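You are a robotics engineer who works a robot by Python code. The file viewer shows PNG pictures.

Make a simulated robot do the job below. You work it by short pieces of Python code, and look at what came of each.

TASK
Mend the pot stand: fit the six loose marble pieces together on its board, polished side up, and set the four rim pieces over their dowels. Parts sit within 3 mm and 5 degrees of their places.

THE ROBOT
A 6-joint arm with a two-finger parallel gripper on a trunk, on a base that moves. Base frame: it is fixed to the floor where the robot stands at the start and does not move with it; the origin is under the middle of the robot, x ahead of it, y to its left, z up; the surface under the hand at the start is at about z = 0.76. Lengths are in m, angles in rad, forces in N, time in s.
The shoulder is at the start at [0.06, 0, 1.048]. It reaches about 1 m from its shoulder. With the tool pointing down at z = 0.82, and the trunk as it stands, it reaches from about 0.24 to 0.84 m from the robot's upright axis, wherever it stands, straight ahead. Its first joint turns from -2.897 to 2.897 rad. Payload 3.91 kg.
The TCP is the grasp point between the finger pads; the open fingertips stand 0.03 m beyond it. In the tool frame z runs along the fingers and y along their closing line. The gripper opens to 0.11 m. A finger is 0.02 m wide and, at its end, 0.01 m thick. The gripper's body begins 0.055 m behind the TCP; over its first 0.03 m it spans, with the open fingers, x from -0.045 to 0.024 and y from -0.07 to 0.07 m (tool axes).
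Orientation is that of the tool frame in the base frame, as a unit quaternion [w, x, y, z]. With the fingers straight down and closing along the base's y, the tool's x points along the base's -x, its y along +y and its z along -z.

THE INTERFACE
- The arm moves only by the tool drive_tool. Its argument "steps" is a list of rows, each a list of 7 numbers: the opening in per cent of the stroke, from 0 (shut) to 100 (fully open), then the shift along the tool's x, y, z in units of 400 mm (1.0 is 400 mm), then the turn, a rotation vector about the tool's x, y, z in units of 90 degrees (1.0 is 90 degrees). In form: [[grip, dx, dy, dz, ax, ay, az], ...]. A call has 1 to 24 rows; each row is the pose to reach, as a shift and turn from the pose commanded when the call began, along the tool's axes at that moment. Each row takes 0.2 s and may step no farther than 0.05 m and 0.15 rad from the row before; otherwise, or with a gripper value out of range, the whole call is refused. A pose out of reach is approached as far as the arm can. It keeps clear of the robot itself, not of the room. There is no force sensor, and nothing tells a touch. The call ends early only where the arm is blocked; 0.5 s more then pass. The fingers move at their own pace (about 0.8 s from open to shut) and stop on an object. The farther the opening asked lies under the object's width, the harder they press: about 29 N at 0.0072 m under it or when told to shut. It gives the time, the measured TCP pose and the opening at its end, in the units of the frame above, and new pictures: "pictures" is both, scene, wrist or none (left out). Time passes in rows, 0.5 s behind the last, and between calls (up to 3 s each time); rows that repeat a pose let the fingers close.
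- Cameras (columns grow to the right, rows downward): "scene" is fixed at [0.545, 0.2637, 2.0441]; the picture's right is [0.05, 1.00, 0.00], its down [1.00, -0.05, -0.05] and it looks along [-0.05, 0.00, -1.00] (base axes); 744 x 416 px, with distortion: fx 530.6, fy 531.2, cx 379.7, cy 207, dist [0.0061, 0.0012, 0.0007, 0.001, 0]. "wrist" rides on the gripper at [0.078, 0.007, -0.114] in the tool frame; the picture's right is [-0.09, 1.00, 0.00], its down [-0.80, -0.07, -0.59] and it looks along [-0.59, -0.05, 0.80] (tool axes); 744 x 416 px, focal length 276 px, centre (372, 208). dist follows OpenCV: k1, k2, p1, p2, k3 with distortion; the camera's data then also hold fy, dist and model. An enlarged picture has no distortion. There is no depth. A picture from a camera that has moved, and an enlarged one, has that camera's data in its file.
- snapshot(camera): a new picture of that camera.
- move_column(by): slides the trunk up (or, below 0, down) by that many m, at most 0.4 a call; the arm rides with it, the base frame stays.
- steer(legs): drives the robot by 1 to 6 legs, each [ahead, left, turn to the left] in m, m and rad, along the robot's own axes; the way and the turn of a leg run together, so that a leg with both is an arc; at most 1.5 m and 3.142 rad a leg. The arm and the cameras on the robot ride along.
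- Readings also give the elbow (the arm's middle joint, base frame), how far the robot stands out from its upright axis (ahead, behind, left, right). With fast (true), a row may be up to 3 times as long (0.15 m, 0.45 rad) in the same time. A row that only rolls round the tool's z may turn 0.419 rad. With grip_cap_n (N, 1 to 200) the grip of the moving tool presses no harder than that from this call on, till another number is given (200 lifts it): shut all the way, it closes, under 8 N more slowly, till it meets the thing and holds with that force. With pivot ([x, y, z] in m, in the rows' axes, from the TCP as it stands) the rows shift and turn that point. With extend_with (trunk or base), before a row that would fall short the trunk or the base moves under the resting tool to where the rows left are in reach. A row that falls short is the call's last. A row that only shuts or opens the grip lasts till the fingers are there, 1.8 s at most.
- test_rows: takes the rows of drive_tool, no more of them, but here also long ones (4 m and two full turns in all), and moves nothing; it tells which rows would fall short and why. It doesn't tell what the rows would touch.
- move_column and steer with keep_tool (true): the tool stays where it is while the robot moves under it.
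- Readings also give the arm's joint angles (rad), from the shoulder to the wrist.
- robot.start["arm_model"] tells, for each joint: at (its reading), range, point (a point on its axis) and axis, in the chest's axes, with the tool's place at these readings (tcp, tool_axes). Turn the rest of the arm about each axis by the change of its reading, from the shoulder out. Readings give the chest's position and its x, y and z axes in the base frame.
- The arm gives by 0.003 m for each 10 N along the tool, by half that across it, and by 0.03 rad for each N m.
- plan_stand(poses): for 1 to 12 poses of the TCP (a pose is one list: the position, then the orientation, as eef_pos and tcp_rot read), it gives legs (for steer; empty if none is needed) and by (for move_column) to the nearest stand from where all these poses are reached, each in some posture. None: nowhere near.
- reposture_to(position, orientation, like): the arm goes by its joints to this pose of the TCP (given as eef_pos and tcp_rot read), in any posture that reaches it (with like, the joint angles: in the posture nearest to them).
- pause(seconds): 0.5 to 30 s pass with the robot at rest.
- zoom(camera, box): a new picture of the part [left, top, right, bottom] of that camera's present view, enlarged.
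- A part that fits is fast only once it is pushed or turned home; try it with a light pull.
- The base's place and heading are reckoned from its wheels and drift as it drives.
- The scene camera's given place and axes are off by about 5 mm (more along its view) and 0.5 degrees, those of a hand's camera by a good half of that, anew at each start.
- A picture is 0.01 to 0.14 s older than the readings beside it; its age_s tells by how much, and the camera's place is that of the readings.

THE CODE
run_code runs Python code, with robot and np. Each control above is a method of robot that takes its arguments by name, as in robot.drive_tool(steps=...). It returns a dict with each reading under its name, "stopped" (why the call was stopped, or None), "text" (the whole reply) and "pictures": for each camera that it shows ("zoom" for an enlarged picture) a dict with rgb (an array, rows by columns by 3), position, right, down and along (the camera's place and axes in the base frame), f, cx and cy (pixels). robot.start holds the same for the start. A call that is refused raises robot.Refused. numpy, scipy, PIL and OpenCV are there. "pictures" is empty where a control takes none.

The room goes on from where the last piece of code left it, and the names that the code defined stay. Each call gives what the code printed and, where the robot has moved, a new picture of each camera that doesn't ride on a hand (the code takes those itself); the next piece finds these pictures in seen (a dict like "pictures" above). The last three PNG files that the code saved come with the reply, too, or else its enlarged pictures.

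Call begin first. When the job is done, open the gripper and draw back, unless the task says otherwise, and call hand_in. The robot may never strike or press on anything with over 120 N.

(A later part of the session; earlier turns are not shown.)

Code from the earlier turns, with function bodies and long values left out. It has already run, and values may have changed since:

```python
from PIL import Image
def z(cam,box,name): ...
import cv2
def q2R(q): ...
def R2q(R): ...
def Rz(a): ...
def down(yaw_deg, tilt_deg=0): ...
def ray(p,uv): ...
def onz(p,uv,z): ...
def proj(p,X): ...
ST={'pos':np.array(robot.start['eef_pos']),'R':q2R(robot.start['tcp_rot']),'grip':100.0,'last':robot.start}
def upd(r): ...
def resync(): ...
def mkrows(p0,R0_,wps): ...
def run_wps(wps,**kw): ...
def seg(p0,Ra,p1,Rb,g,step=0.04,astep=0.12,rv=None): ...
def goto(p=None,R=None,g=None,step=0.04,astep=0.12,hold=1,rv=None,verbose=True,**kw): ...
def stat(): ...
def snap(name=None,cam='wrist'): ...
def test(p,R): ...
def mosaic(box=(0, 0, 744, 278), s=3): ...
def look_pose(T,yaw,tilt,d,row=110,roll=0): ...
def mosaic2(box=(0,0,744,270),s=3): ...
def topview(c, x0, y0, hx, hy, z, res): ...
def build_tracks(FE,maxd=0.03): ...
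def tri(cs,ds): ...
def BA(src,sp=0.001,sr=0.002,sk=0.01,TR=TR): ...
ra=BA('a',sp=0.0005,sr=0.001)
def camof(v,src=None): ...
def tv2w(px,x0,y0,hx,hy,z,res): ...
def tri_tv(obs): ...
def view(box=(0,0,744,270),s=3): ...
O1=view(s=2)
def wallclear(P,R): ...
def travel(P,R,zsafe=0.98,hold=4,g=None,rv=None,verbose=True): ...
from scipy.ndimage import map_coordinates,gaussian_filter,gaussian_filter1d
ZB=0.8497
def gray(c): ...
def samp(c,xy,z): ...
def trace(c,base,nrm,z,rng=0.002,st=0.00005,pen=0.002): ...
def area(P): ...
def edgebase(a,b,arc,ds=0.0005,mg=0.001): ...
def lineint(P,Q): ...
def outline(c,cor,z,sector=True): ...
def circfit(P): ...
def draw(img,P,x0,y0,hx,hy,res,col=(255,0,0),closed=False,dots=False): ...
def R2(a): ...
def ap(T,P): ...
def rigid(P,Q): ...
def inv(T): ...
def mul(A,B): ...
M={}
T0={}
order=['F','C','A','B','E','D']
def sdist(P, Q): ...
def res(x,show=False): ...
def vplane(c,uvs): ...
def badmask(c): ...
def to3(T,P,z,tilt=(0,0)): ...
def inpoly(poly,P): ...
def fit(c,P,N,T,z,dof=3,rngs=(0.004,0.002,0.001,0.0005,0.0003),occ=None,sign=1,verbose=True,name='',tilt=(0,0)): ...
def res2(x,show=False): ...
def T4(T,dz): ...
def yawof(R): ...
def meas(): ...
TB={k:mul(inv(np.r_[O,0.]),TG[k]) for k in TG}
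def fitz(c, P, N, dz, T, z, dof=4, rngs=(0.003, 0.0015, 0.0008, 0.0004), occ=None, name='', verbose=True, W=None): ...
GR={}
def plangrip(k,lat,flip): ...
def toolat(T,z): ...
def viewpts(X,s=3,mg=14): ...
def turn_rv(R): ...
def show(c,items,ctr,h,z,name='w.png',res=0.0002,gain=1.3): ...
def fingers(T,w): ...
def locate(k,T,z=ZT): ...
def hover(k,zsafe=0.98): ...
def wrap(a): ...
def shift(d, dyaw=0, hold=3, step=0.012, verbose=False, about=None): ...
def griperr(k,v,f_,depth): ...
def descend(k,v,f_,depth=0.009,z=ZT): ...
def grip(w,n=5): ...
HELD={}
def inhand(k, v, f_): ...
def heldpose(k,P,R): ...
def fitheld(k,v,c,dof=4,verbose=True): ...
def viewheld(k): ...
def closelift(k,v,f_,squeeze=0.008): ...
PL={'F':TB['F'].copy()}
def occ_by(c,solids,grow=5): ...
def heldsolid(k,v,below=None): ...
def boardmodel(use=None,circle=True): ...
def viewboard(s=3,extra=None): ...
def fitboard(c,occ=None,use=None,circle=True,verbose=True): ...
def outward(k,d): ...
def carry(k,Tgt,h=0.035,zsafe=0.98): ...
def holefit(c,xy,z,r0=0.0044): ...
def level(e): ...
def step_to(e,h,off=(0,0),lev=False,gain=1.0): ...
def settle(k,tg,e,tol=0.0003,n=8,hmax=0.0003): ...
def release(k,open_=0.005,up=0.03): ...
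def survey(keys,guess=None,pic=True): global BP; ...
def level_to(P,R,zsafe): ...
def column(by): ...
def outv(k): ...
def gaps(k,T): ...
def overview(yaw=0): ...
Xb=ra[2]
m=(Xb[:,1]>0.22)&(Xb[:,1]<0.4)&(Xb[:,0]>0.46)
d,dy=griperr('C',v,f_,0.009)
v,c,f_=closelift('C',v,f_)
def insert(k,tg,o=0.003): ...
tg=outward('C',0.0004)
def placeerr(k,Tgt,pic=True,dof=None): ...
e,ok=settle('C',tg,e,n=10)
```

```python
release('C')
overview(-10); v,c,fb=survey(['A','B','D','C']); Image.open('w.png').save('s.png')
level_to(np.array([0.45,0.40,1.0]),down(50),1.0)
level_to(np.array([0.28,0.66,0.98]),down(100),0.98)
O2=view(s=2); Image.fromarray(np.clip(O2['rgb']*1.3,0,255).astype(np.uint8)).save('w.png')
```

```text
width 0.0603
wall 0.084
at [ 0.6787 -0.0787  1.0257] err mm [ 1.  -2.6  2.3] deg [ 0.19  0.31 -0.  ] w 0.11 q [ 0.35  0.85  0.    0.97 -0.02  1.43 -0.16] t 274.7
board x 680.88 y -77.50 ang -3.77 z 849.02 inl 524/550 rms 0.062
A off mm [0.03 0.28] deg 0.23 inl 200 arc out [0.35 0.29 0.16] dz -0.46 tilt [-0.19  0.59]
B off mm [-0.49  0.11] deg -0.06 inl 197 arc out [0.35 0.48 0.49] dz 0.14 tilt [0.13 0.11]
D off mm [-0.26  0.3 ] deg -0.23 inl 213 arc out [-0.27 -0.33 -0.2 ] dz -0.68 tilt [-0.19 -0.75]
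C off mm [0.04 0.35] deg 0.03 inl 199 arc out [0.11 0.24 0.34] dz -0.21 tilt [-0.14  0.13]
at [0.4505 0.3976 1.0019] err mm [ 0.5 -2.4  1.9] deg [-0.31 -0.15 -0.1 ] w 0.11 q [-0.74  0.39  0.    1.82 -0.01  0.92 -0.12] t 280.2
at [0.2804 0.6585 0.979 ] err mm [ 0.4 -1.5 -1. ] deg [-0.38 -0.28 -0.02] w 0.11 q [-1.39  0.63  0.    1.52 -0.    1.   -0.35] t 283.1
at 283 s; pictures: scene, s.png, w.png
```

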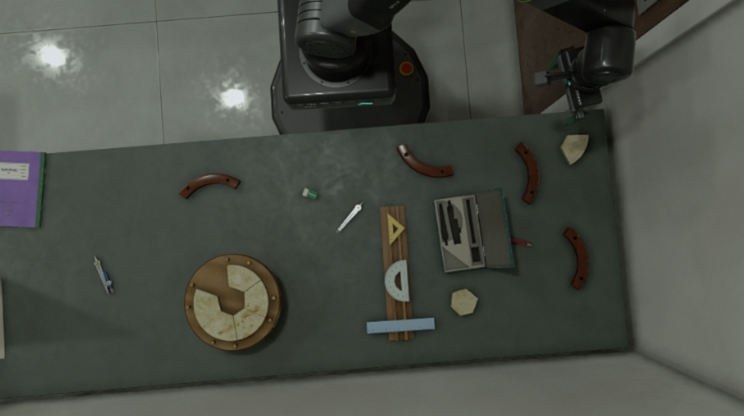

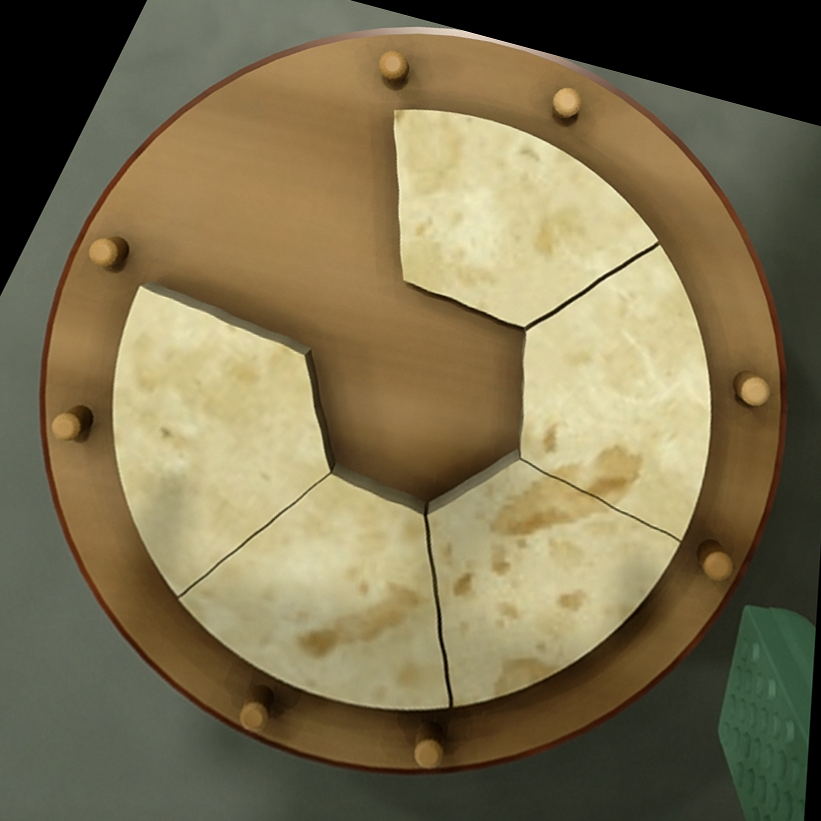

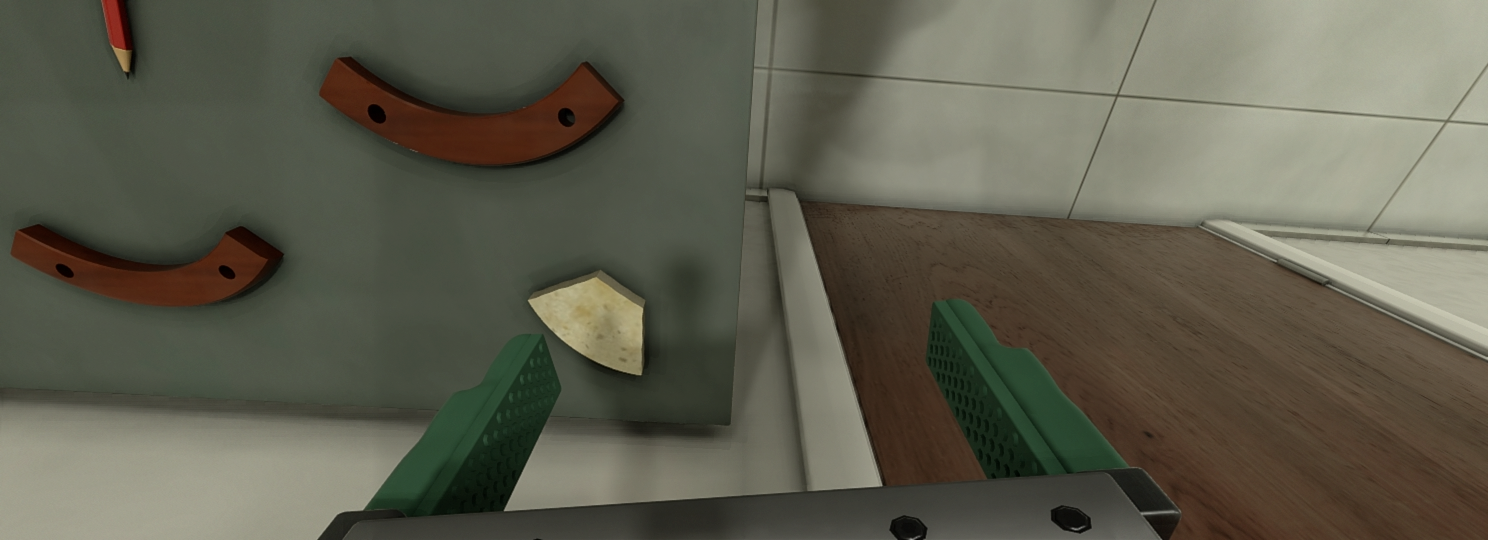

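```python
c=camof(O2); print(onz(c,[(900,208),(1100,220),(770,189),(795,191),(748,189)],0.0).round(3))
print(onz(c,[(731,425),(0,390)],0.7595).round(3))
c1=camof(O1)
p1,d1=vplane(c1,[(1150+430/3,188/3),(1150+1000/3,238/3)]); p2,d2=vplane(c,[(769,205),(790,360),(806,485)])
s=np.linalg.solve(np.c_[d1,-d2],p2-p1); print('frame edge',p1+s[0]*d1)
for fl in (True,False):
    plangrip('E',-0.002,fl); P,R=toolat(mul(T0['E'],GR['E']['G']),0.79); print(P.round(3),wallclear(P,R))
plangrip('E',-0.002,True)
```

```text
[[-0.039  0.848  0.   ]
 [-0.431  0.836  0.   ]
 [ 0.214  0.836  0.   ]
 [ 0.167  0.835  0.   ]
 [ 0.255  0.839 -0.   ]]
[[0.273 0.828 0.76 ]
 [0.801 0.843 0.76 ]]
[125.52 125.59]
[104.25 104.38 104.28]
frame edge [0.21608769 0.84996982]
E n -140.5 w 52.9 pick yaw 146 place yaw -54 dowel lat [-49.7  46.2] inner corners [ 15.9 -15.2] com 0.5
[0.364 0.747 0.79 ] -0.011
E n -140.5 w 52.9 pick yaw -34 place yaw 126 dowel lat [-49.7  46.2] inner corners [ 15.9 -15.2] com 0.5
[0.364 0.747 0.79 ] -0.011
E n -140.5 w 52.9 pick yaw 146 place yaw -54 dowel lat [-49.7  46.2] inner corners [ 15.9 -15.2] com 0.5
at 283 s; pictures: none, as the robot has not moved
```

```python
P,R=toolat(mul(T0['E'],GR['E']['G']),0.83)
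ST['grip']=(GR['E']['w']+0.018)/0.11*100
level_to(P+[0,-0.06,0.03],R,0.95)
goto(P,R,step=0.006,hold=3)
def lookat(k):
    v,c,f_=locate(k,T0[k]); Tt=np.r_[v['apos'][:2],np.radians(yawof(v['aR']))]
    show(c,[(ap(f_['T'],M[k]['poly']),(255,0,0))]+[(p,(0,255,255)) for p in fingers(Tt,ST['w'])],f_['T'][:2],0.065,f_['z']); return v,c,f_
v,c,f_=lookat('E'); p=snap('w2.png'); a=z('scene',[520,70,720,182],'z1.png')
```

```text
at [0.3661 0.6831 0.8607] err mm [ 1.7 -3.7  0.7] deg [-0.14 -0.08 -0.16] w 0.0709 q [-1.24  0.92  0.    1.4   0.    0.83 -1.31] t 286.4
at [0.3638 0.7449 0.8305] err mm [-0.6 -1.9  0.5] deg [-0.14 -0.08 -0.16] w 0.0709 q [-1.27  1.05  0.    1.2   0.    0.89 -1.27] t 289.5
E x 360.13 y 741.70 ang 56.46 z 771.27 tilt [0. 0.] inl 185/185/202 rms 0.030
(417, 744, 3) {'position': array([0.545 , 0.2637, 2.0441]), 'right': array([0.0505, 0.9987, 0.    ]), 'down': array([ 0.9973, -0.0504, -0.0536]), 'along': array([-0.0535,  0.0027, -0.9986]), 'f': 1978.4, 'cx': -520.8, 'cy': 510.0, 'age_s': 0.034}
at 290 s; pictures: scene, w.png, w2.png, z1.png
```

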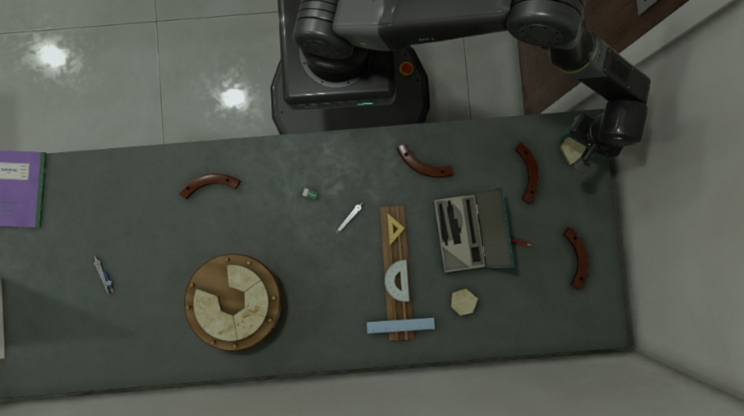

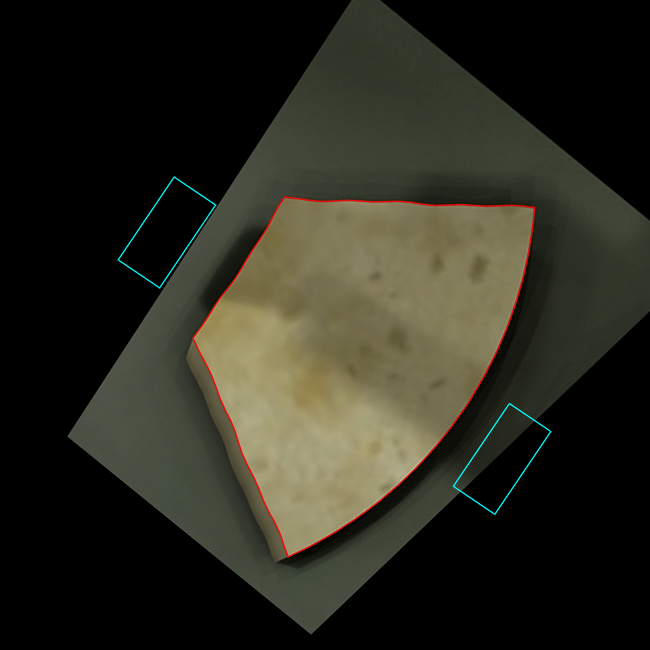

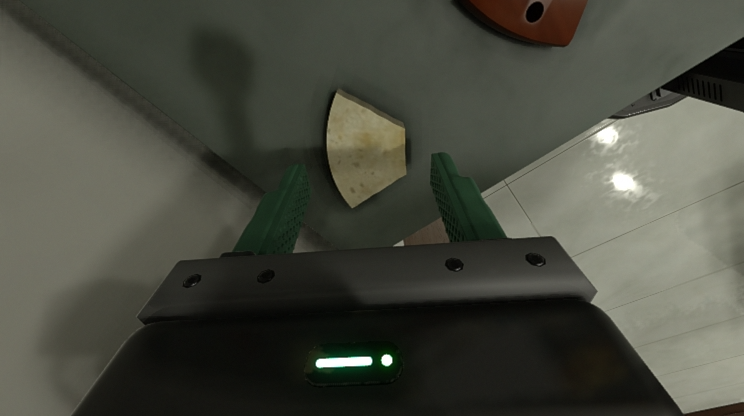

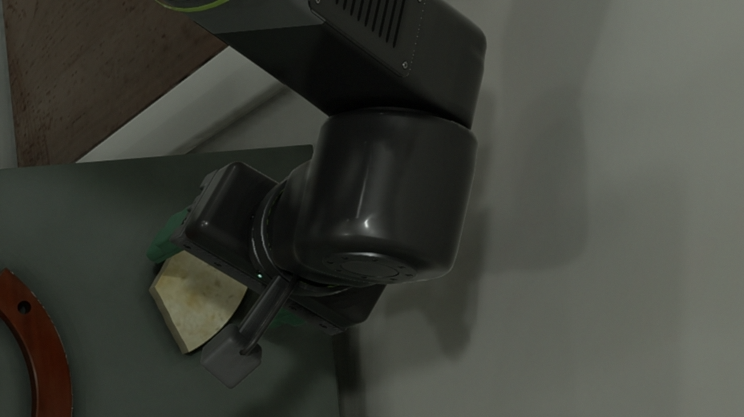

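```python
v,c,f_=descend('E',v,f_)
d,dy=griperr('E',v,f_,0.009); assert np.abs(d).max()<0.0015
v,c,f_=closelift('E',v,f_); Image.open('w.png').save('s.png')
assert f_['n']>100 and 0.049<ST['w']<0.054
goto(ST['pos']+[0,-0.07,0.06],step=0.015,hold=0)
tg=outward('E',0.0006)
carry('E',tg,zsafe=0.98)
e=insert('E',tg)
```

```text
to go mm [ -0.58   2.98 -38.6 ] yaw 0.17 lean [-0.02 -0.18]
E x 360.59 y 742.04 ang 56.37 z 770.79 tilt [0. 0.] inl 183/183/202 rms 0.025
to go mm [ 0.77 -0.13 -3.34] yaw -0.31 lean [-0.08 -0.16]
E x 360.68 y 741.91 ang 56.39 z 771.46 tilt [0. 0.] inl 172/172/202 rms 0.025
to go mm [ 0.17 -0.95 -0.57] yaw 0.16 lean [-0.13 -0.29]
E x 359.86 y 742.48 ang 56.41 z 771.13 tilt [0. 0.] inl 175/175/202 rms 0.028
to go mm [0.03 0.33 1.23] yaw 0.15 lean [-0.13 -0.32]
at [0.3633 0.7475 0.7916] err mm [-1.5 -1.2  1.1] deg [-0.33  0.1  -0.17] w 0.0709 q [-1.27  1.13  0.    1.18  0.    0.84 -1.27] t 292.6
to go mm [0.03 0.33 1.23] yaw 0.15 lean [-0.13 -0.32]
width 0.0558
width 0.0519
E held x 359.91 y 742.27 ang 56.44 z 771.86 tilt [-0.05 -0.17] inl 116/116/202 rms 0.015
in hand [-0.91  5.64 19.22] lean [-0.25 -0.08]
E held x 360.27 y 743.31 ang 56.46 z 796.04 tilt [-0.  -0.2] inl 145/145/202 rms 0.015
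in hand [-0.95  5.64 19.3 ] lean [-0.23 -0.1 ] w 0.0519
at [0.3648 0.6778 0.8769] err mm [ 0.  -0.9  1.4] deg [ 0.07  0.22 -0.17] w 0.0519 q [-1.23  0.88  0.    1.41  0.    0.84 -1.31] t 299.0
wall 0.145
at [ 0.6306 -0.1108  0.9036] err mm [-2.1 -1.8 -0.4] deg [0.21 0.15 0.35] w 0.0519 q [0.43 0.91 0.   1.25 0.   0.99 0.52] t 309.1
board x 680.32 y -77.48 ang -3.80 z 848.54 inl 819/838 rms 0.059
 held inl 123 in hand [-0.9   5.65 19.32] | off mm [-0.57 -1.92] deg 0.17 height 35.67 tilt [-0.21  0.48]
board x 680.88 y -77.41 ang -3.84 z 849.18 inl 759/775 rms 0.061
 held inl 141 in hand [-0.89  5.65 19.32] | off mm [-1.28 -1.19] deg -0.22 height 15.44 tilt [ 0.14 -0.16]
  gaps {'B': 1.92, 'D': 1.2}
board x 680.79 y -77.58 ang -3.78 z 849.96 inl 753/777 rms 0.063
 held inl 136 in hand [-0.89  5.65 19.32] | off mm [-2.65 -1.9 ] deg -0.22 height 13.69 tilt [ 0.19 -0.16]
  gaps {'B': 2.34, 'D': 2.17}
board x 680.95 y -77.08 ang -3.80 z 849.04 inl 714/733 rms 0.065
 held inl 140 in hand [-0.88  5.64 19.3 ] | off mm [-2.45 -1.29] deg -0.22 height 9.77 tilt [ 0.15 -0.18]
  gaps {'B': 1.78, 'D': 2.23}
board x 680.26 y -76.66 ang -3.86 z 849.14 inl 687/705 rms 0.062
 held inl 138 in hand [-0.85  5.64 19.3 ] | off mm [-1.48 -1.98] deg 0.29 height 2.49 tilt [ 0.12 -0.07]
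  gaps {'B': 2.75, 'D': 0.94}
at 314 s; pictures: scene, s.png, w.png
```

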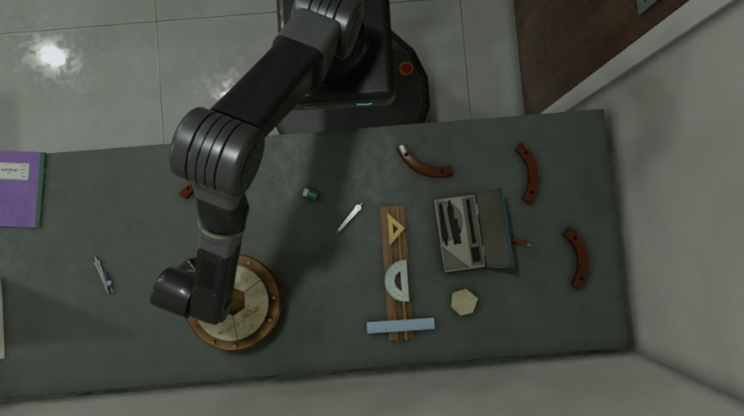

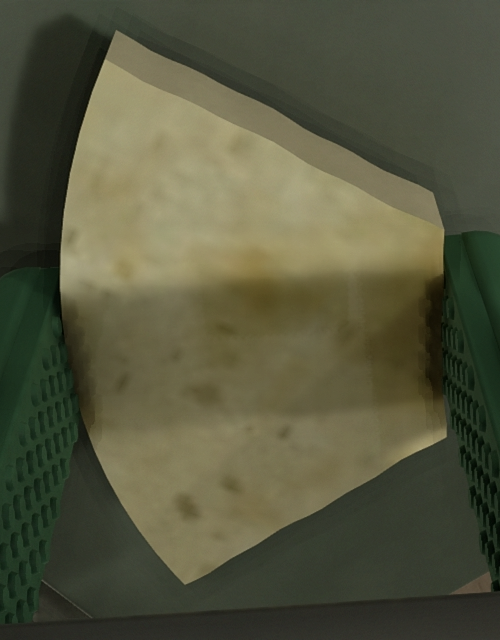

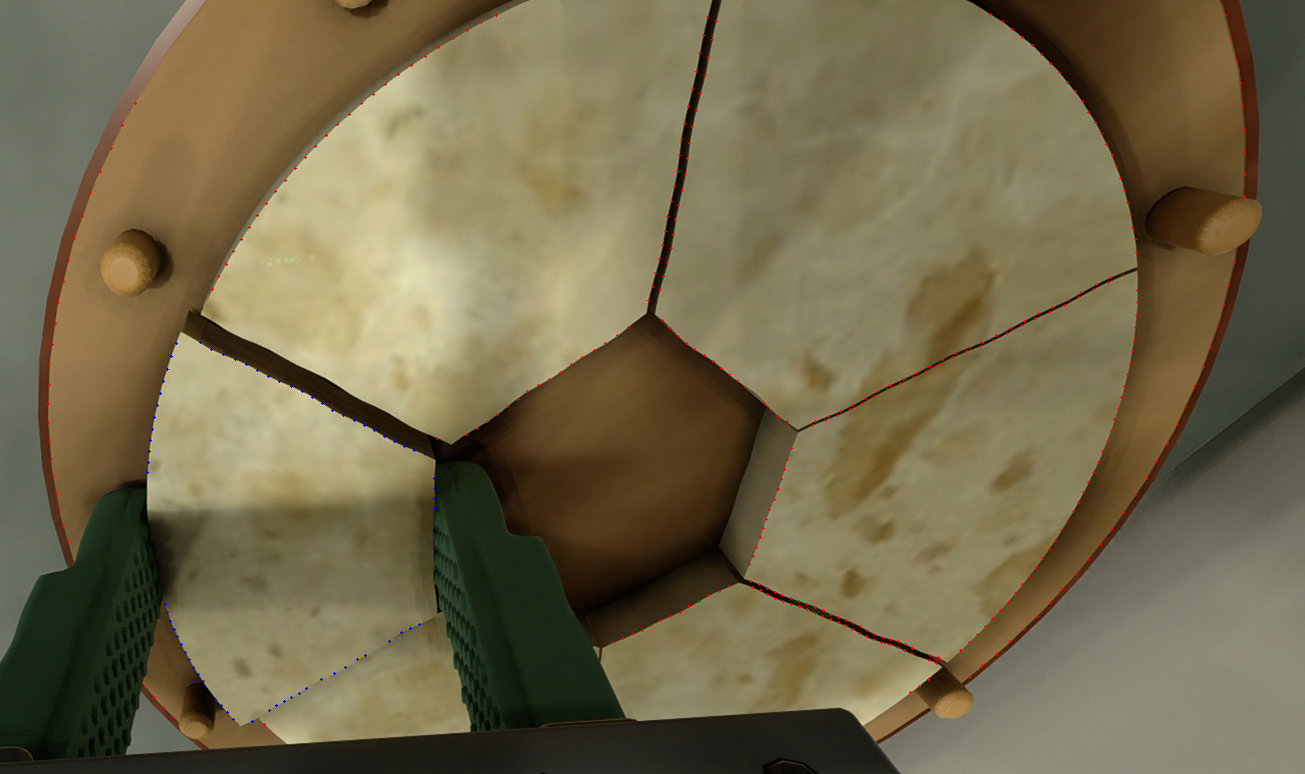

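```python
tg=outward('E',0.0004); e=placeerr('E',tg)
e,ok=settle('E',tg,e,n=10); print(ok); gaps('E',e['cur'])
if ok:
    release('E',open_=0.004)
    overview(-30); v,c,fb=survey(['A','B','D','C','E'])
```

```text
board x 680.26 y -76.66 ang -3.86 z 849.14 inl 694/711 rms 0.063
 held inl 140 in hand [-0.86  5.64 19.3 ] | off mm [-1.64 -2.1 ] deg 0.29 height 2.50 tilt [ 0.12 -0.07]
board x 680.44 y -78.11 ang -3.85 z 849.56 inl 687/700 rms 0.067
 held inl 153 in hand [-0.88  5.66 19.3 ] | off mm [-0.36 -0.34] deg 0.27 height 0.00 tilt [ 0.07 -0.09]
board x 680.59 y -77.62 ang -3.87 z 849.26 inl 685/703 rms 0.069
 held inl 154 in hand [-0.9   5.68 19.3 ] | off mm [-0.43 -0.11] deg -0.20 height -0.05 tilt [ 0.05 -0.02]
board x 681.26 y -77.23 ang -3.86 z 849.11 inl 675/693 rms 0.068
 held inl 112 in hand [-0.85  5.65 19.3 ] | off mm [ 0.5  -0.75] deg -0.22 height -0.08 tilt [0.06 0.02]
board x 681.08 y -77.46 ang -3.84 z 849.45 inl 689/701 rms 0.067
 held inl 134 in hand [-0.84  5.62 19.3 ] | off mm [0.33 0.57] deg 0.25 height 0.21 tilt [-0.05 -0.37]
board x 680.81 y -77.42 ang -3.83 z 849.02 inl 684/697 rms 0.064
 held inl 154 in hand [-0.84  5.64 19.3 ] | off mm [0.25 0.2 ] deg -0.15 height -0.07 tilt [ 0.03 -0.02]
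board x 680.61 y -77.43 ang -3.83 z 849.77 inl 685/696 rms 0.065
 held inl 155 in hand [-0.83  5.64 19.3 ] | off mm [0.25 0.05] deg -0.17 height -0.07 tilt [ 0.03 -0.02]
True
  gaps {'B': 0.93, 'D': 0.25}
width 0.0559
wall 0.086
at [ 0.6783 -0.0771  1.0251] err mm [ 0.  -2.2  1.7] deg [-0.26  0.12  0.19] w 0.1098 q [0.36 0.85 0.   0.98 0.01 1.42 0.17] t 325.5
board x 681.38 y -77.33 ang -3.76 z 849.84 inl 516/547 rms 0.064
A off mm [0.09 0.34] deg 0.13 inl 200 arc out [0.37 0.33 0.2 ] dz -0.57 tilt [-0.01  0.21]
B off mm [-0.47  0.15] deg -0.10 inl 197 arc out [0.36 0.48 0.49] dz 0.20 tilt [-0.67  0.15]
D off mm [-0.29  0.33] deg -0.29 inl 166 arc out [-0.31 -0.36 -0.21] dz -1.66 tilt [-0.35 -1.29]
C off mm [0.05 0.34] deg -0.03 inl 199 arc out [0.1  0.25 0.37] dz -0.25 tilt [-0.09  0.05]
E off mm [-0.16 -0.55] deg -0.33 inl 161 arc out [0.07 0.43 0.71] dz -0.82 tilt [-0.37 -0.32]
at 326 s; pictures: scene, w.png
```

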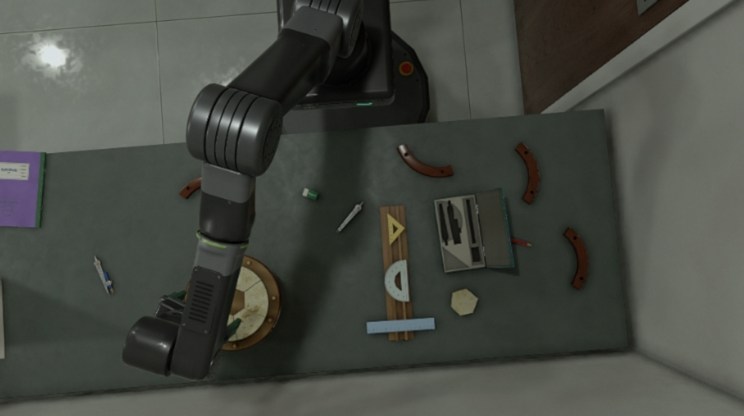

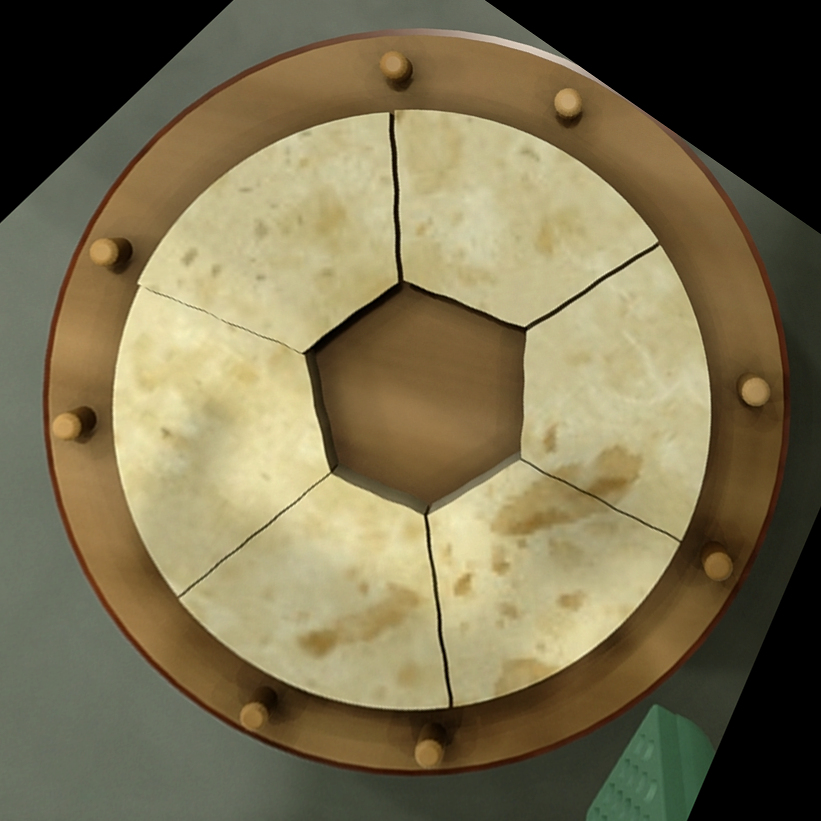

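```python
from scipy.optimize import minimize
def hgaps(T): return np.array([sdist(ap(T,M['H']['E'][i][3:-3]),ap(PL[a],M[a]['E'][2])).min() for i,a in enumerate(order)])
def bestH():
    s=minimize(lambda y:np.log(np.exp(-hgaps(TB['H']+y*[1e-3,1e-3,0.03])*1e3*8).sum()),np.zeros(3),method='Nelder-Mead',options=dict(initial_simplex=np.vstack([np.zeros(3),0.3*np.eye(3)])))
    T=TB['H']+s.x*[1e-3,1e-3,0.03]; print(s.x.round(2),(hgaps(T)*1e3).round(2)); return T
tgH=bestH()
plangrip('H',-0.0005,False)
v,c,f_=hover('H',zsafe=0.98)
```

```text
[-0.32  0.28 -0.1 ] [1.01 0.93 0.57 0.73 0.93 0.56]
H n 159.8 w 57.4 pick yaw 44 place yaw 66 dowel lat [-4.4 44.2] inner corners [ 13.  -13.5] com 0.1
wall 0.052
at [0.7204 0.4539 0.8342] err mm [-0.4 -1.6  4.2] deg [ 0.06  0.15 -0.18] w 0.0769 q [-0.52  1.13  0.    1.02  0.    1.   -0.25] t 332.9
H x 720.58 y 455.67 ang -45.75 z 771.62 tilt [0. 0.] inl 177/177/177 rms 0.021
at 333 s; pictures: scene, w.png
```

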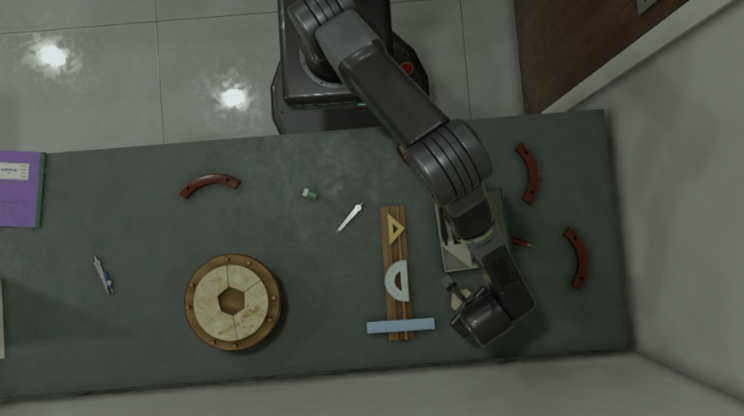

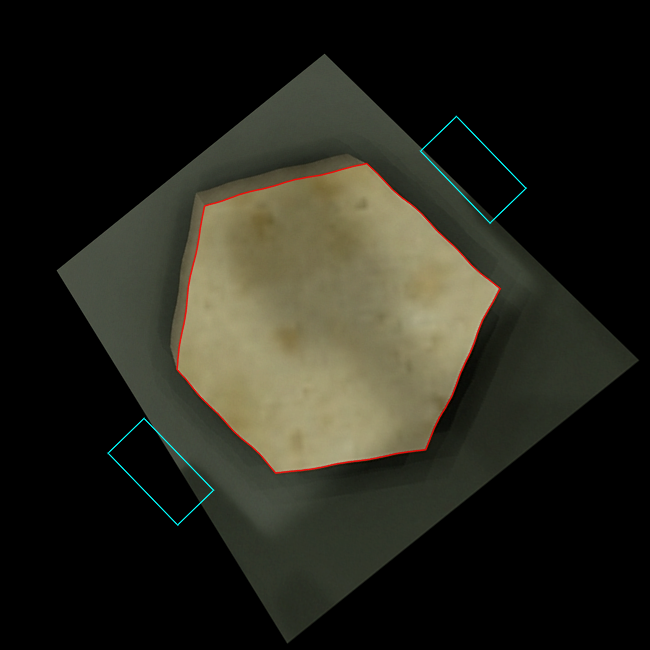

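```python
v,c,f_=descend('H',v,f_,depth=0.005)
for i in range(5):
    d,dy=griperr('H',v,f_,0.005)
    if abs(d[2])<0.0005 and np.abs(d).max()<0.0012: break
    shift(d*0.7,dy*0.7); v,c,f_=locate('H',f_['T'])
else: raise RuntimeError
v,c,f_=closelift('H',v,f_)
```

```text
to go mm [  0.17   2.05 -37.38] yaw 0.02 lean [-0.09  0.11]
H x 720.61 y 455.52 ang -45.74 z 771.86 tilt [0. 0.] inl 177/177/177 rms 0.017
to go mm [ 0.5  -0.14 -2.52] yaw 0.01 lean [-0.13  0.14]
H x 721.17 y 455.05 ang -45.82 z 770.98 tilt [0. 0.] inl 177/177/177 rms 0.017
to go mm [-0.07  0.12 -0.45] yaw 0.03 lean [-0.13  0.08]
at [0.7209 0.4553 0.796 ] err mm [-0.6 -2.2  2.9] deg [ 0.06  0.15 -0.2 ] w 0.0769 q [-0.52  1.19  0.    1.    0.    0.95 -0.25] t 335.4
to go mm [-0.07  0.12 -0.45] yaw 0.03 lean [-0.13  0.08]
width 0.0602
width 0.0563
H held x 721.70 y 454.48 ang -45.93 z 770.58 tilt [ 0.15 -0.25] inl 122/122/177 rms 0.014
in hand [ 0.23 -1.08 25.19] lean [0.12 0.48]
H held x 721.66 y 456.29 ang -45.96 z 795.87 tilt [ 0.17 -0.32] inl 87/87/177 rms 0.015
in hand [ 0.22 -1.07 25.22] lean [0.11 0.48] w 0.0563
at 340 s; pictures: scene, w.png
```

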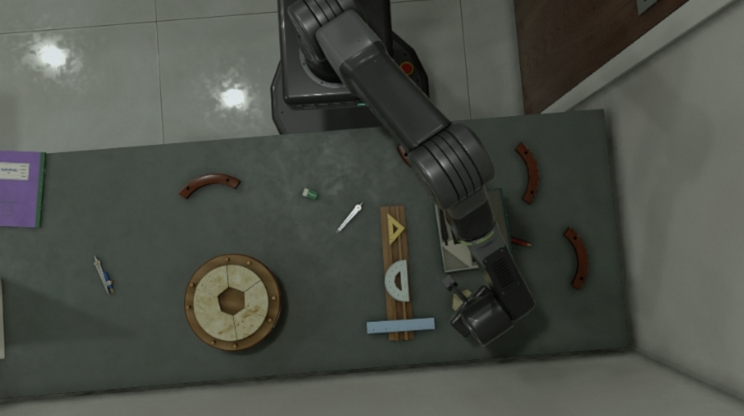

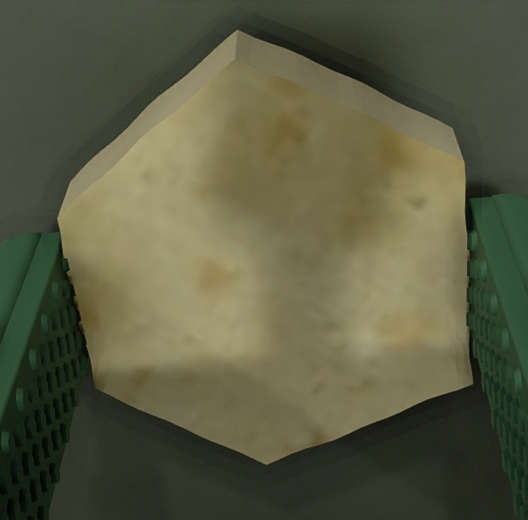

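```python
goto(ST['pos']+[0,-0.01,0.04],step=0.015,hold=0)
HH=HELD['H'].copy()
carry('H',tgH,zsafe=0.96)
e=placeerr('H',tgH)
step_to(e,0.0155,lev=True); e=placeerr('H',tgH); print((hgaps(e['cur'])*1e3).round(2))
```

```text
at [0.72   0.4458 0.8619] err mm [-1.5 -1.7  3.8] deg [-0.09  0.21 -0.09] w 0.0563 q [-0.5   1.08  0.    1.03  0.    1.04 -0.26] t 340.7
wall 0.105
at [ 0.6798 -0.0735  0.9125] err mm [2.2 1.2 2.6] deg [-0.16  0.03 -0.16] w 0.0563 q [ 0.34  0.94  0.    1.16 -0.    1.04 -1.49] t 347.1
board x 681.55 y -77.21 ang -3.78 z 849.43 inl 901/922 rms 0.064
Traceback (most recent call last):
  File "code60", line 5, in <module>
    e=placeerr('H',tgH)
  File "code52", line 12, in placeerr
    assert fh['n']>60,'piece not found'
           ^^^^^^^^^^
AssertionError: piece not found
at 347 s; pictures: scene, 954_zoom.png, 955_zoom.png, 956_zoom.png
```

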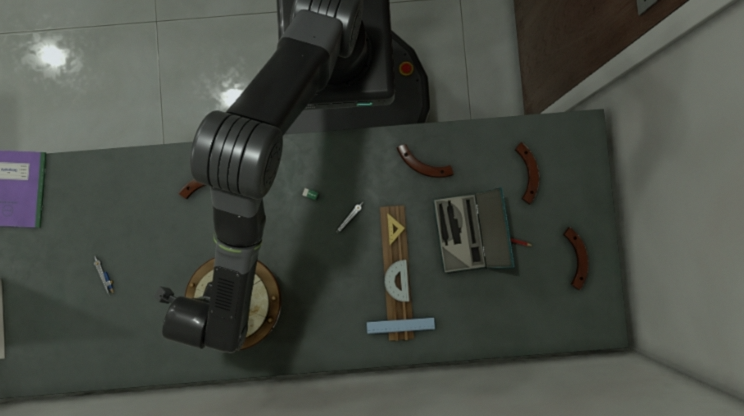

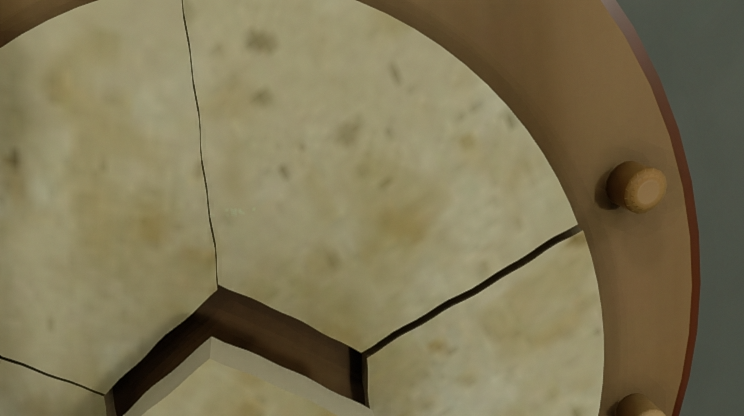

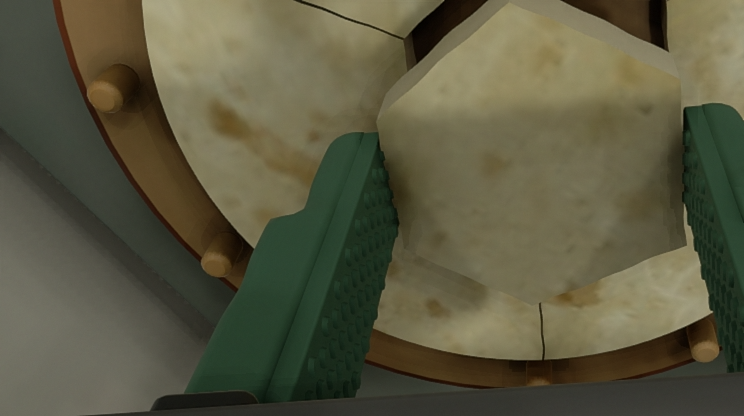

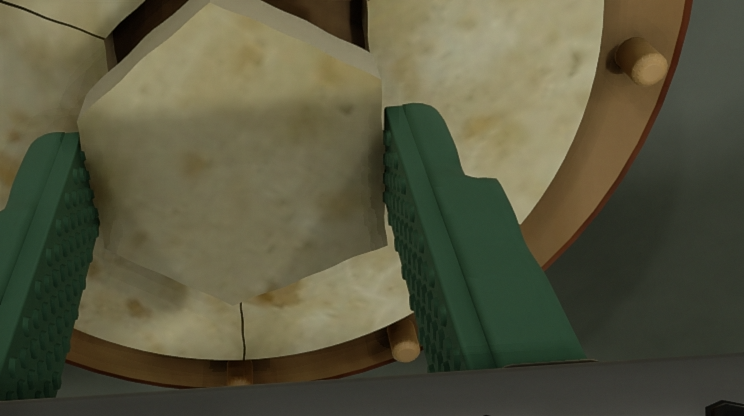

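```python
HELD['H']=HH.copy()
def edgeoff(c,X,N3,rng=0.0006):
    o=np.arange(-rng-0.0003,rng+0.0003,0.00004); uv=proj(c,(X[:,None]+o[None,:,None]*N3[:,None]).reshape(-1,3))-.5
    I=map_coordinates(gray(c),[uv[:,1],uv[:,0]],order=1,mode='nearest').reshape(len(X),-1); G=np.abs(gaussian_filter1d(I,3,axis=1,order=1,mode='nearest')).mean(0)
    return o[G[7:-7].argmax()+7]*1e3
def errH(Tgt,pic=True):
    v,c=viewboard(); T,z_,tl=heldpose('H',v['apos'],v['aR'])
    fb=fitboard(c,occ_by(c,heldsolid('H',v,ZB-0.012))); assert fb['n']>0.6*fb['nv']
    cur=mul(inv(fb['T']),T); A=mul(mul(fb['T'],Tgt),inv(T)); d=ap(A,v['apos'][:2])-v['apos'][:2]; h=z_-fb['z']
    m=M['H']; X=to3(T,m['P'],z_,tl); N3=np.c_[m['N']@R2(T[2]).T,np.zeros(len(X))]
    chk=[edgeoff(c,X[m['ID']==i],N3[m['ID']==i]) for i in (1,2,4,5)]
    print('  off',((cur[:2]-Tgt[:2])*1e3).round(2),'deg %.2f height %.2f'%(np.degrees(wrap(cur[2]-Tgt[2])),h*1e3),'tilt',np.degrees(tl).round(2),'gaps',(hgaps(cur)*1e3).round(2),'edge check',np.round(chk,2))
    if pic:
        im=np.clip(c['rgb']*1.4,0,255).astype(np.uint8); uv=proj(c,X); l,t=(uv.min(0)-70).astype(int); r_,b=(uv.max(0)+70).astype(int)
        im=cv2.resize(im[t:b,l:r_],None,fx=2,fy=2,interpolation=cv2.INTER_CUBIC)
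        for q in ((uv-[l,t])*2)[::4]: cv2.circle(im,(int(q[0]),int(q[1])),1,(0,0,255),-1)
        Image.fromarray(im).save('w.png')
    return dict(d=d,dy=wrap(A[2]),h=h,cur=cur,v=v,c=c,fb=fb,fh=dict(T=T,z=z_,tilt=tl))
e=errH(tgH)
step_to(e,0.0155,lev=True); e=errH(tgH)
```

```text
board x 681.55 y -77.21 ang -3.78 z 849.43 inl 903/924 rms 0.064
  off [1.45 0.71] deg -0.06 height 37.80 tilt [ 0.39 -0.22] gaps [-0.18 -0.68 -0.2   1.83  2.54  0.77] edge check [-0.02 -0.06 -0.02 -0.02]
board x 681.34 y -78.24 ang -3.74 z 849.01 inl 764/779 rms 0.060
  off [-1.55 -1.25] deg -0.10 height 14.84 tilt [0.29 0.29] gaps [ 1.89  2.89  1.61 -0.53 -1.04 -0.34] edge check [ 0.02 -0.02 -0.02 -0.02]
at 349 s; pictures: scene, w.png
```

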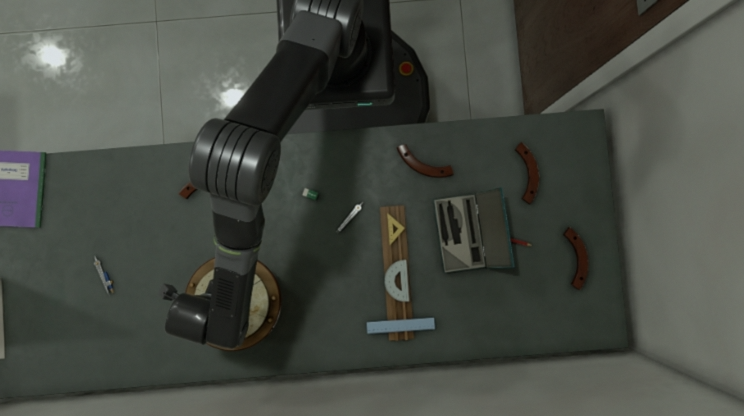

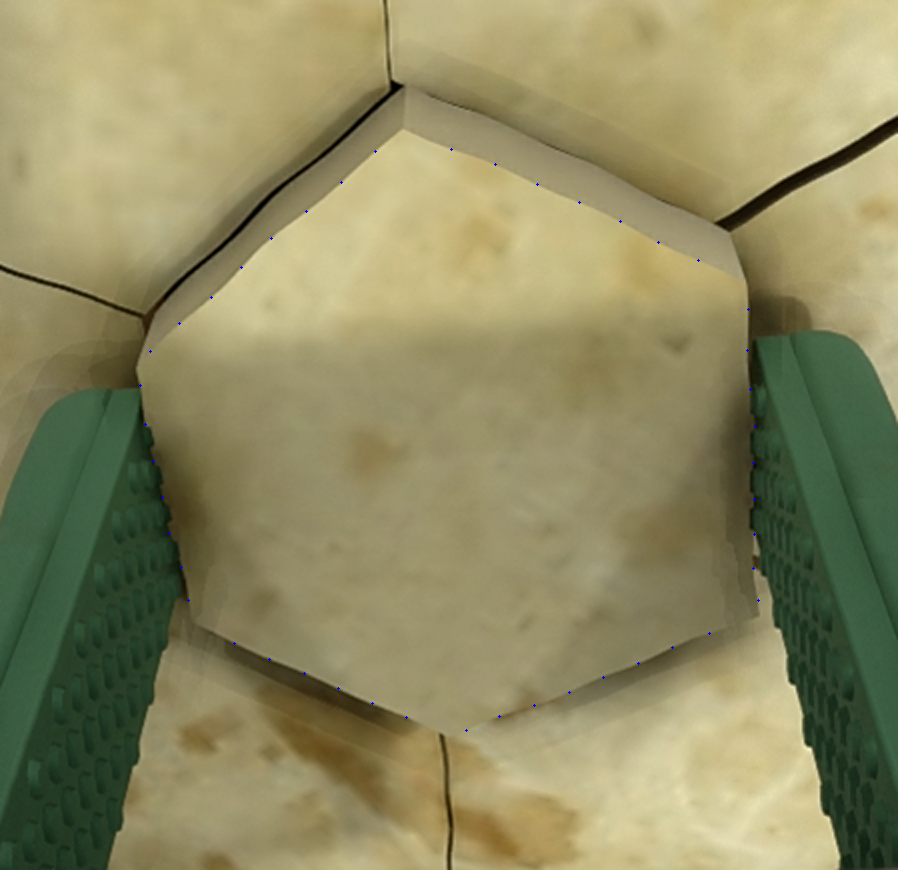

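```python
def centreH(e,h=0.0128,n=10,need=0.0003):
    for i in range(n):
        if hgaps(e['cur']).min()>need and e['h']<h+0.0007: return e,True
        step_to(e,h,gain=0.7); e=errH(tgH)
    return e,False
e,ok=centreH(e); print(ok)
if ok:
    shift([0,0,0.0105-e['h']]); e=errH(tgH)
```

```text
board x 680.99 y -77.80 ang -3.73 z 849.58 inl 750/769 rms 0.065
  off [-0.1  -0.65] deg -0.11 height 13.25 tilt [0.27 0.28] gaps [ 0.81  1.36  1.2   0.79  0.48 -0.02] edge check [ 0.02 -0.02 -0.02 -0.02]
board x 681.00 y -77.76 ang -3.74 z 849.59 inl 749/767 rms 0.063
  off [-0.2  -0.29] deg -0.11 height 12.93 tilt [0.26 0.28] gaps [1.04 1.23 0.82 0.63 0.62 0.36] edge check [ 0.02 -0.02 -0.02 -0.02]
True
board x 680.92 y -77.36 ang -3.70 z 849.20 inl 750/761 rms 0.060
  off [0.69 0.03] deg -0.11 height 10.65 tilt [0.31 0.28] gaps [0.37 0.33 0.53 1.34 1.52 0.41] edge check [ 0.02  0.02 -0.02 -0.02]
at 352 s; pictures: scene, w.png
```

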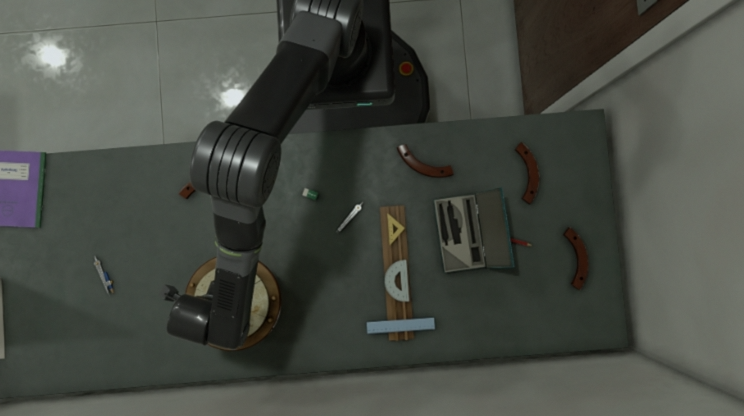

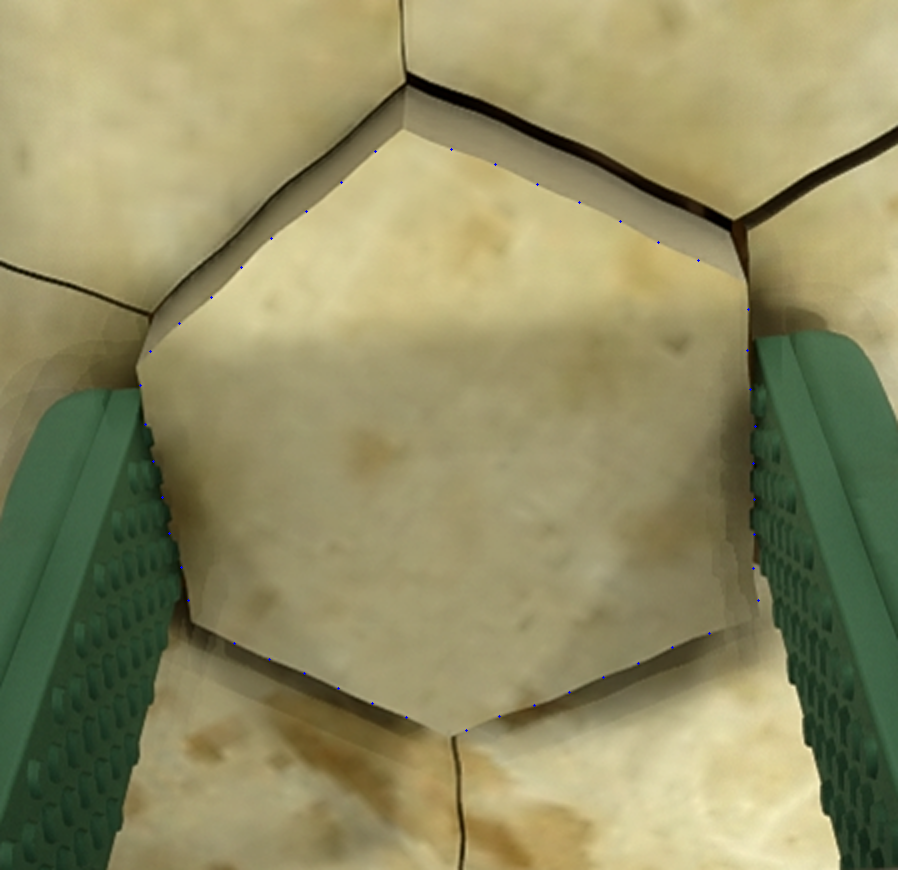

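```python
step_to(e,0.0075,gain=0.5); e=errH(tgH)
assert e['h']<0.009
step_to(e,0.0052,gain=0.5); e=errH(tgH)
```

```text
board x 681.56 y -77.01 ang -3.73 z 848.90 inl 744/756 rms 0.061
  off [0.08 0.62] deg -0.11 height 6.48 tilt [0.28 0.28] gaps [ 1.14  0.49 -0.06  0.57  1.41  1.16] edge check [ 0.02  0.02 -0.02 -0.02]
board x 681.46 y -76.68 ang -3.69 z 848.58 inl 716/763 rms 0.079
  off [-0.91  0.1 ] deg 0.36 height 5.93 tilt [0.15 0.36] gaps [ 1.88  1.61  0.39 -0.23  0.21  0.83] edge check [ 0.02  0.02 -0.02  0.02]
at 353 s; pictures: scene, w.png
```

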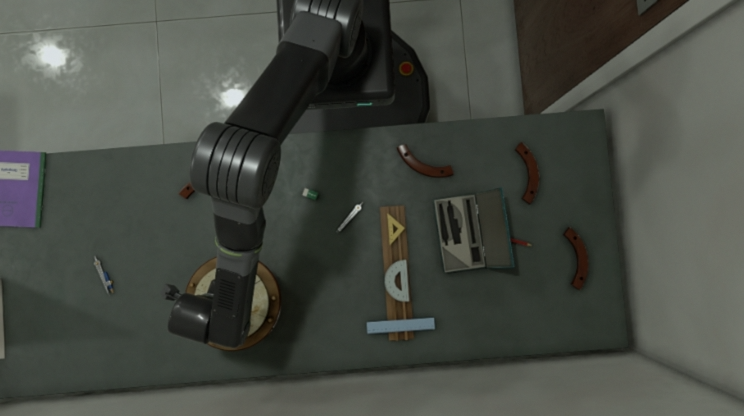

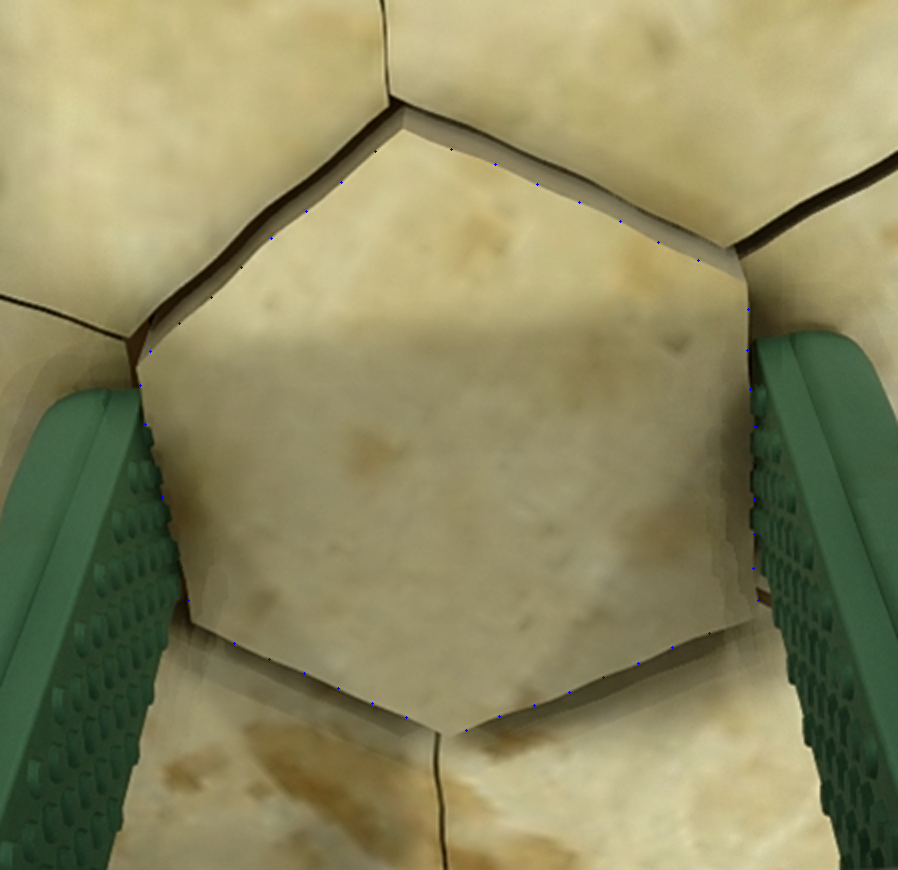

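```python
tgH2=TB['H'].copy(); tgH2[:2]+=[0,0.0002]
e=errH(tgH2,pic=False)
for i in range(5):
    if np.linalg.norm(e['cur'][:2]-tgH2[:2])<0.0005 and e['h']<0.0062: break
    step_to(e,0.0055,gain=0.6); e=errH(tgH2)
grip(ST['w']+0.0035,6); p=snap('w2.png')
shift([0,0,0.03],step=0.006)
overview(20); v,c,fb=survey(['A','B','D','C','E','H'])
```

```text
board x 681.46 y -76.68 ang -3.69 z 848.58 inl 716/763 rms 0.080
  off [-1.24  0.18] deg 0.18 height 5.93 tilt [0.15 0.36] gaps [ 1.88  1.61  0.39 -0.23  0.21  0.83] edge check [ 0.02  0.02 -0.02  0.02]
board x 681.56 y -78.30 ang -3.73 z 849.50 inl 704/767 rms 0.073
  off [-1.27 -0.5 ] deg 0.21 height 5.71 tilt [0.23 0.45] gaps [ 1.61  2.01  1.07 -0.15 -0.26  0.16] edge check [ 0.02  0.02 -0.02  0.02]
board x 681.07 y -77.94 ang -3.74 z 849.44 inl 735/765 rms 0.072
  off [ 0.21 -0.55] deg -0.19 height 5.47 tilt [0.15 0.03] gaps [ 0.25  0.83  1.24  1.42  1.   -0.19] edge check [ 0.02  0.02 -0.02  0.02]
board x 680.48 y -77.55 ang -3.74 z 848.51 inl 657/765 rms 0.088
  off [ 0.31 -0.59] deg -0.15 height 5.36 tilt [0.28 0.09] gaps [ 0.16  0.77  1.29  1.52  1.05 -0.26] edge check [ 0.02  0.02 -0.02  0.02]
board x 680.49 y -77.56 ang -3.74 z 848.51 inl 655/764 rms 0.090
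  off [ 0.31 -0.59] deg -0.15 height 5.35 tilt [0.29 0.09] gaps [ 0.16  0.76  1.28  1.52  1.05 -0.26] edge check [ 0.02  0.02 -0.02  0.02]
board x 682.05 y -77.47 ang -3.70 z 849.68 inl 699/758 rms 0.071
  off [0.13 0.45] deg -0.21 height 5.42 tilt [0.2  0.02] gaps [0.72 0.34 0.23 1.02 1.53 0.8 ] edge check [ 0.02  0.02 -0.02  0.02]
width 0.0603
wall 0.086
at [ 0.6787 -0.0783  1.0252] err mm [ 1.4 -0.5  1.8] deg [-0.2  -0.1   0.09] w 0.11 q [ 0.33  0.84  0.    1.01 -0.07  1.37 -0.66] t 365.1
board x 683.20 y -77.98 ang -3.89 z 849.40 inl 501/541 rms 0.062
A off mm [-0.14  0.26] deg 0.29 inl 168 arc out [0.29 0.29 0.21] dz -0.66 tilt [ 0.84 -0.92]
B off mm [-1.12  0.16] deg 0.08 inl 193 arc out [0.85 1.09 1.06] dz -0.47 tilt [1.91 0.83]
D off mm [-0.24  0.14] deg -0.12 inl 164 arc out [-0.08 -0.17 -0.11] dz -0.53 tilt [-0.94 -1.06]
C off mm [-0.06  0.35] deg 0.05 inl 174 arc out [0.02 0.17 0.29] dz -0.47 tilt [0.21 0.33]
E off mm [-0.22 -0.73] deg -0.13 inl 182 arc out [0.24 0.59 0.81] dz -0.10 tilt [-1.44  1.23]
H off mm [-0.97  0.66] deg -0.06 inl 146 arc out  dz -1.17 tilt [1.42 0.16]
at 365 s; pictures: scene, w2.png, w.png
```

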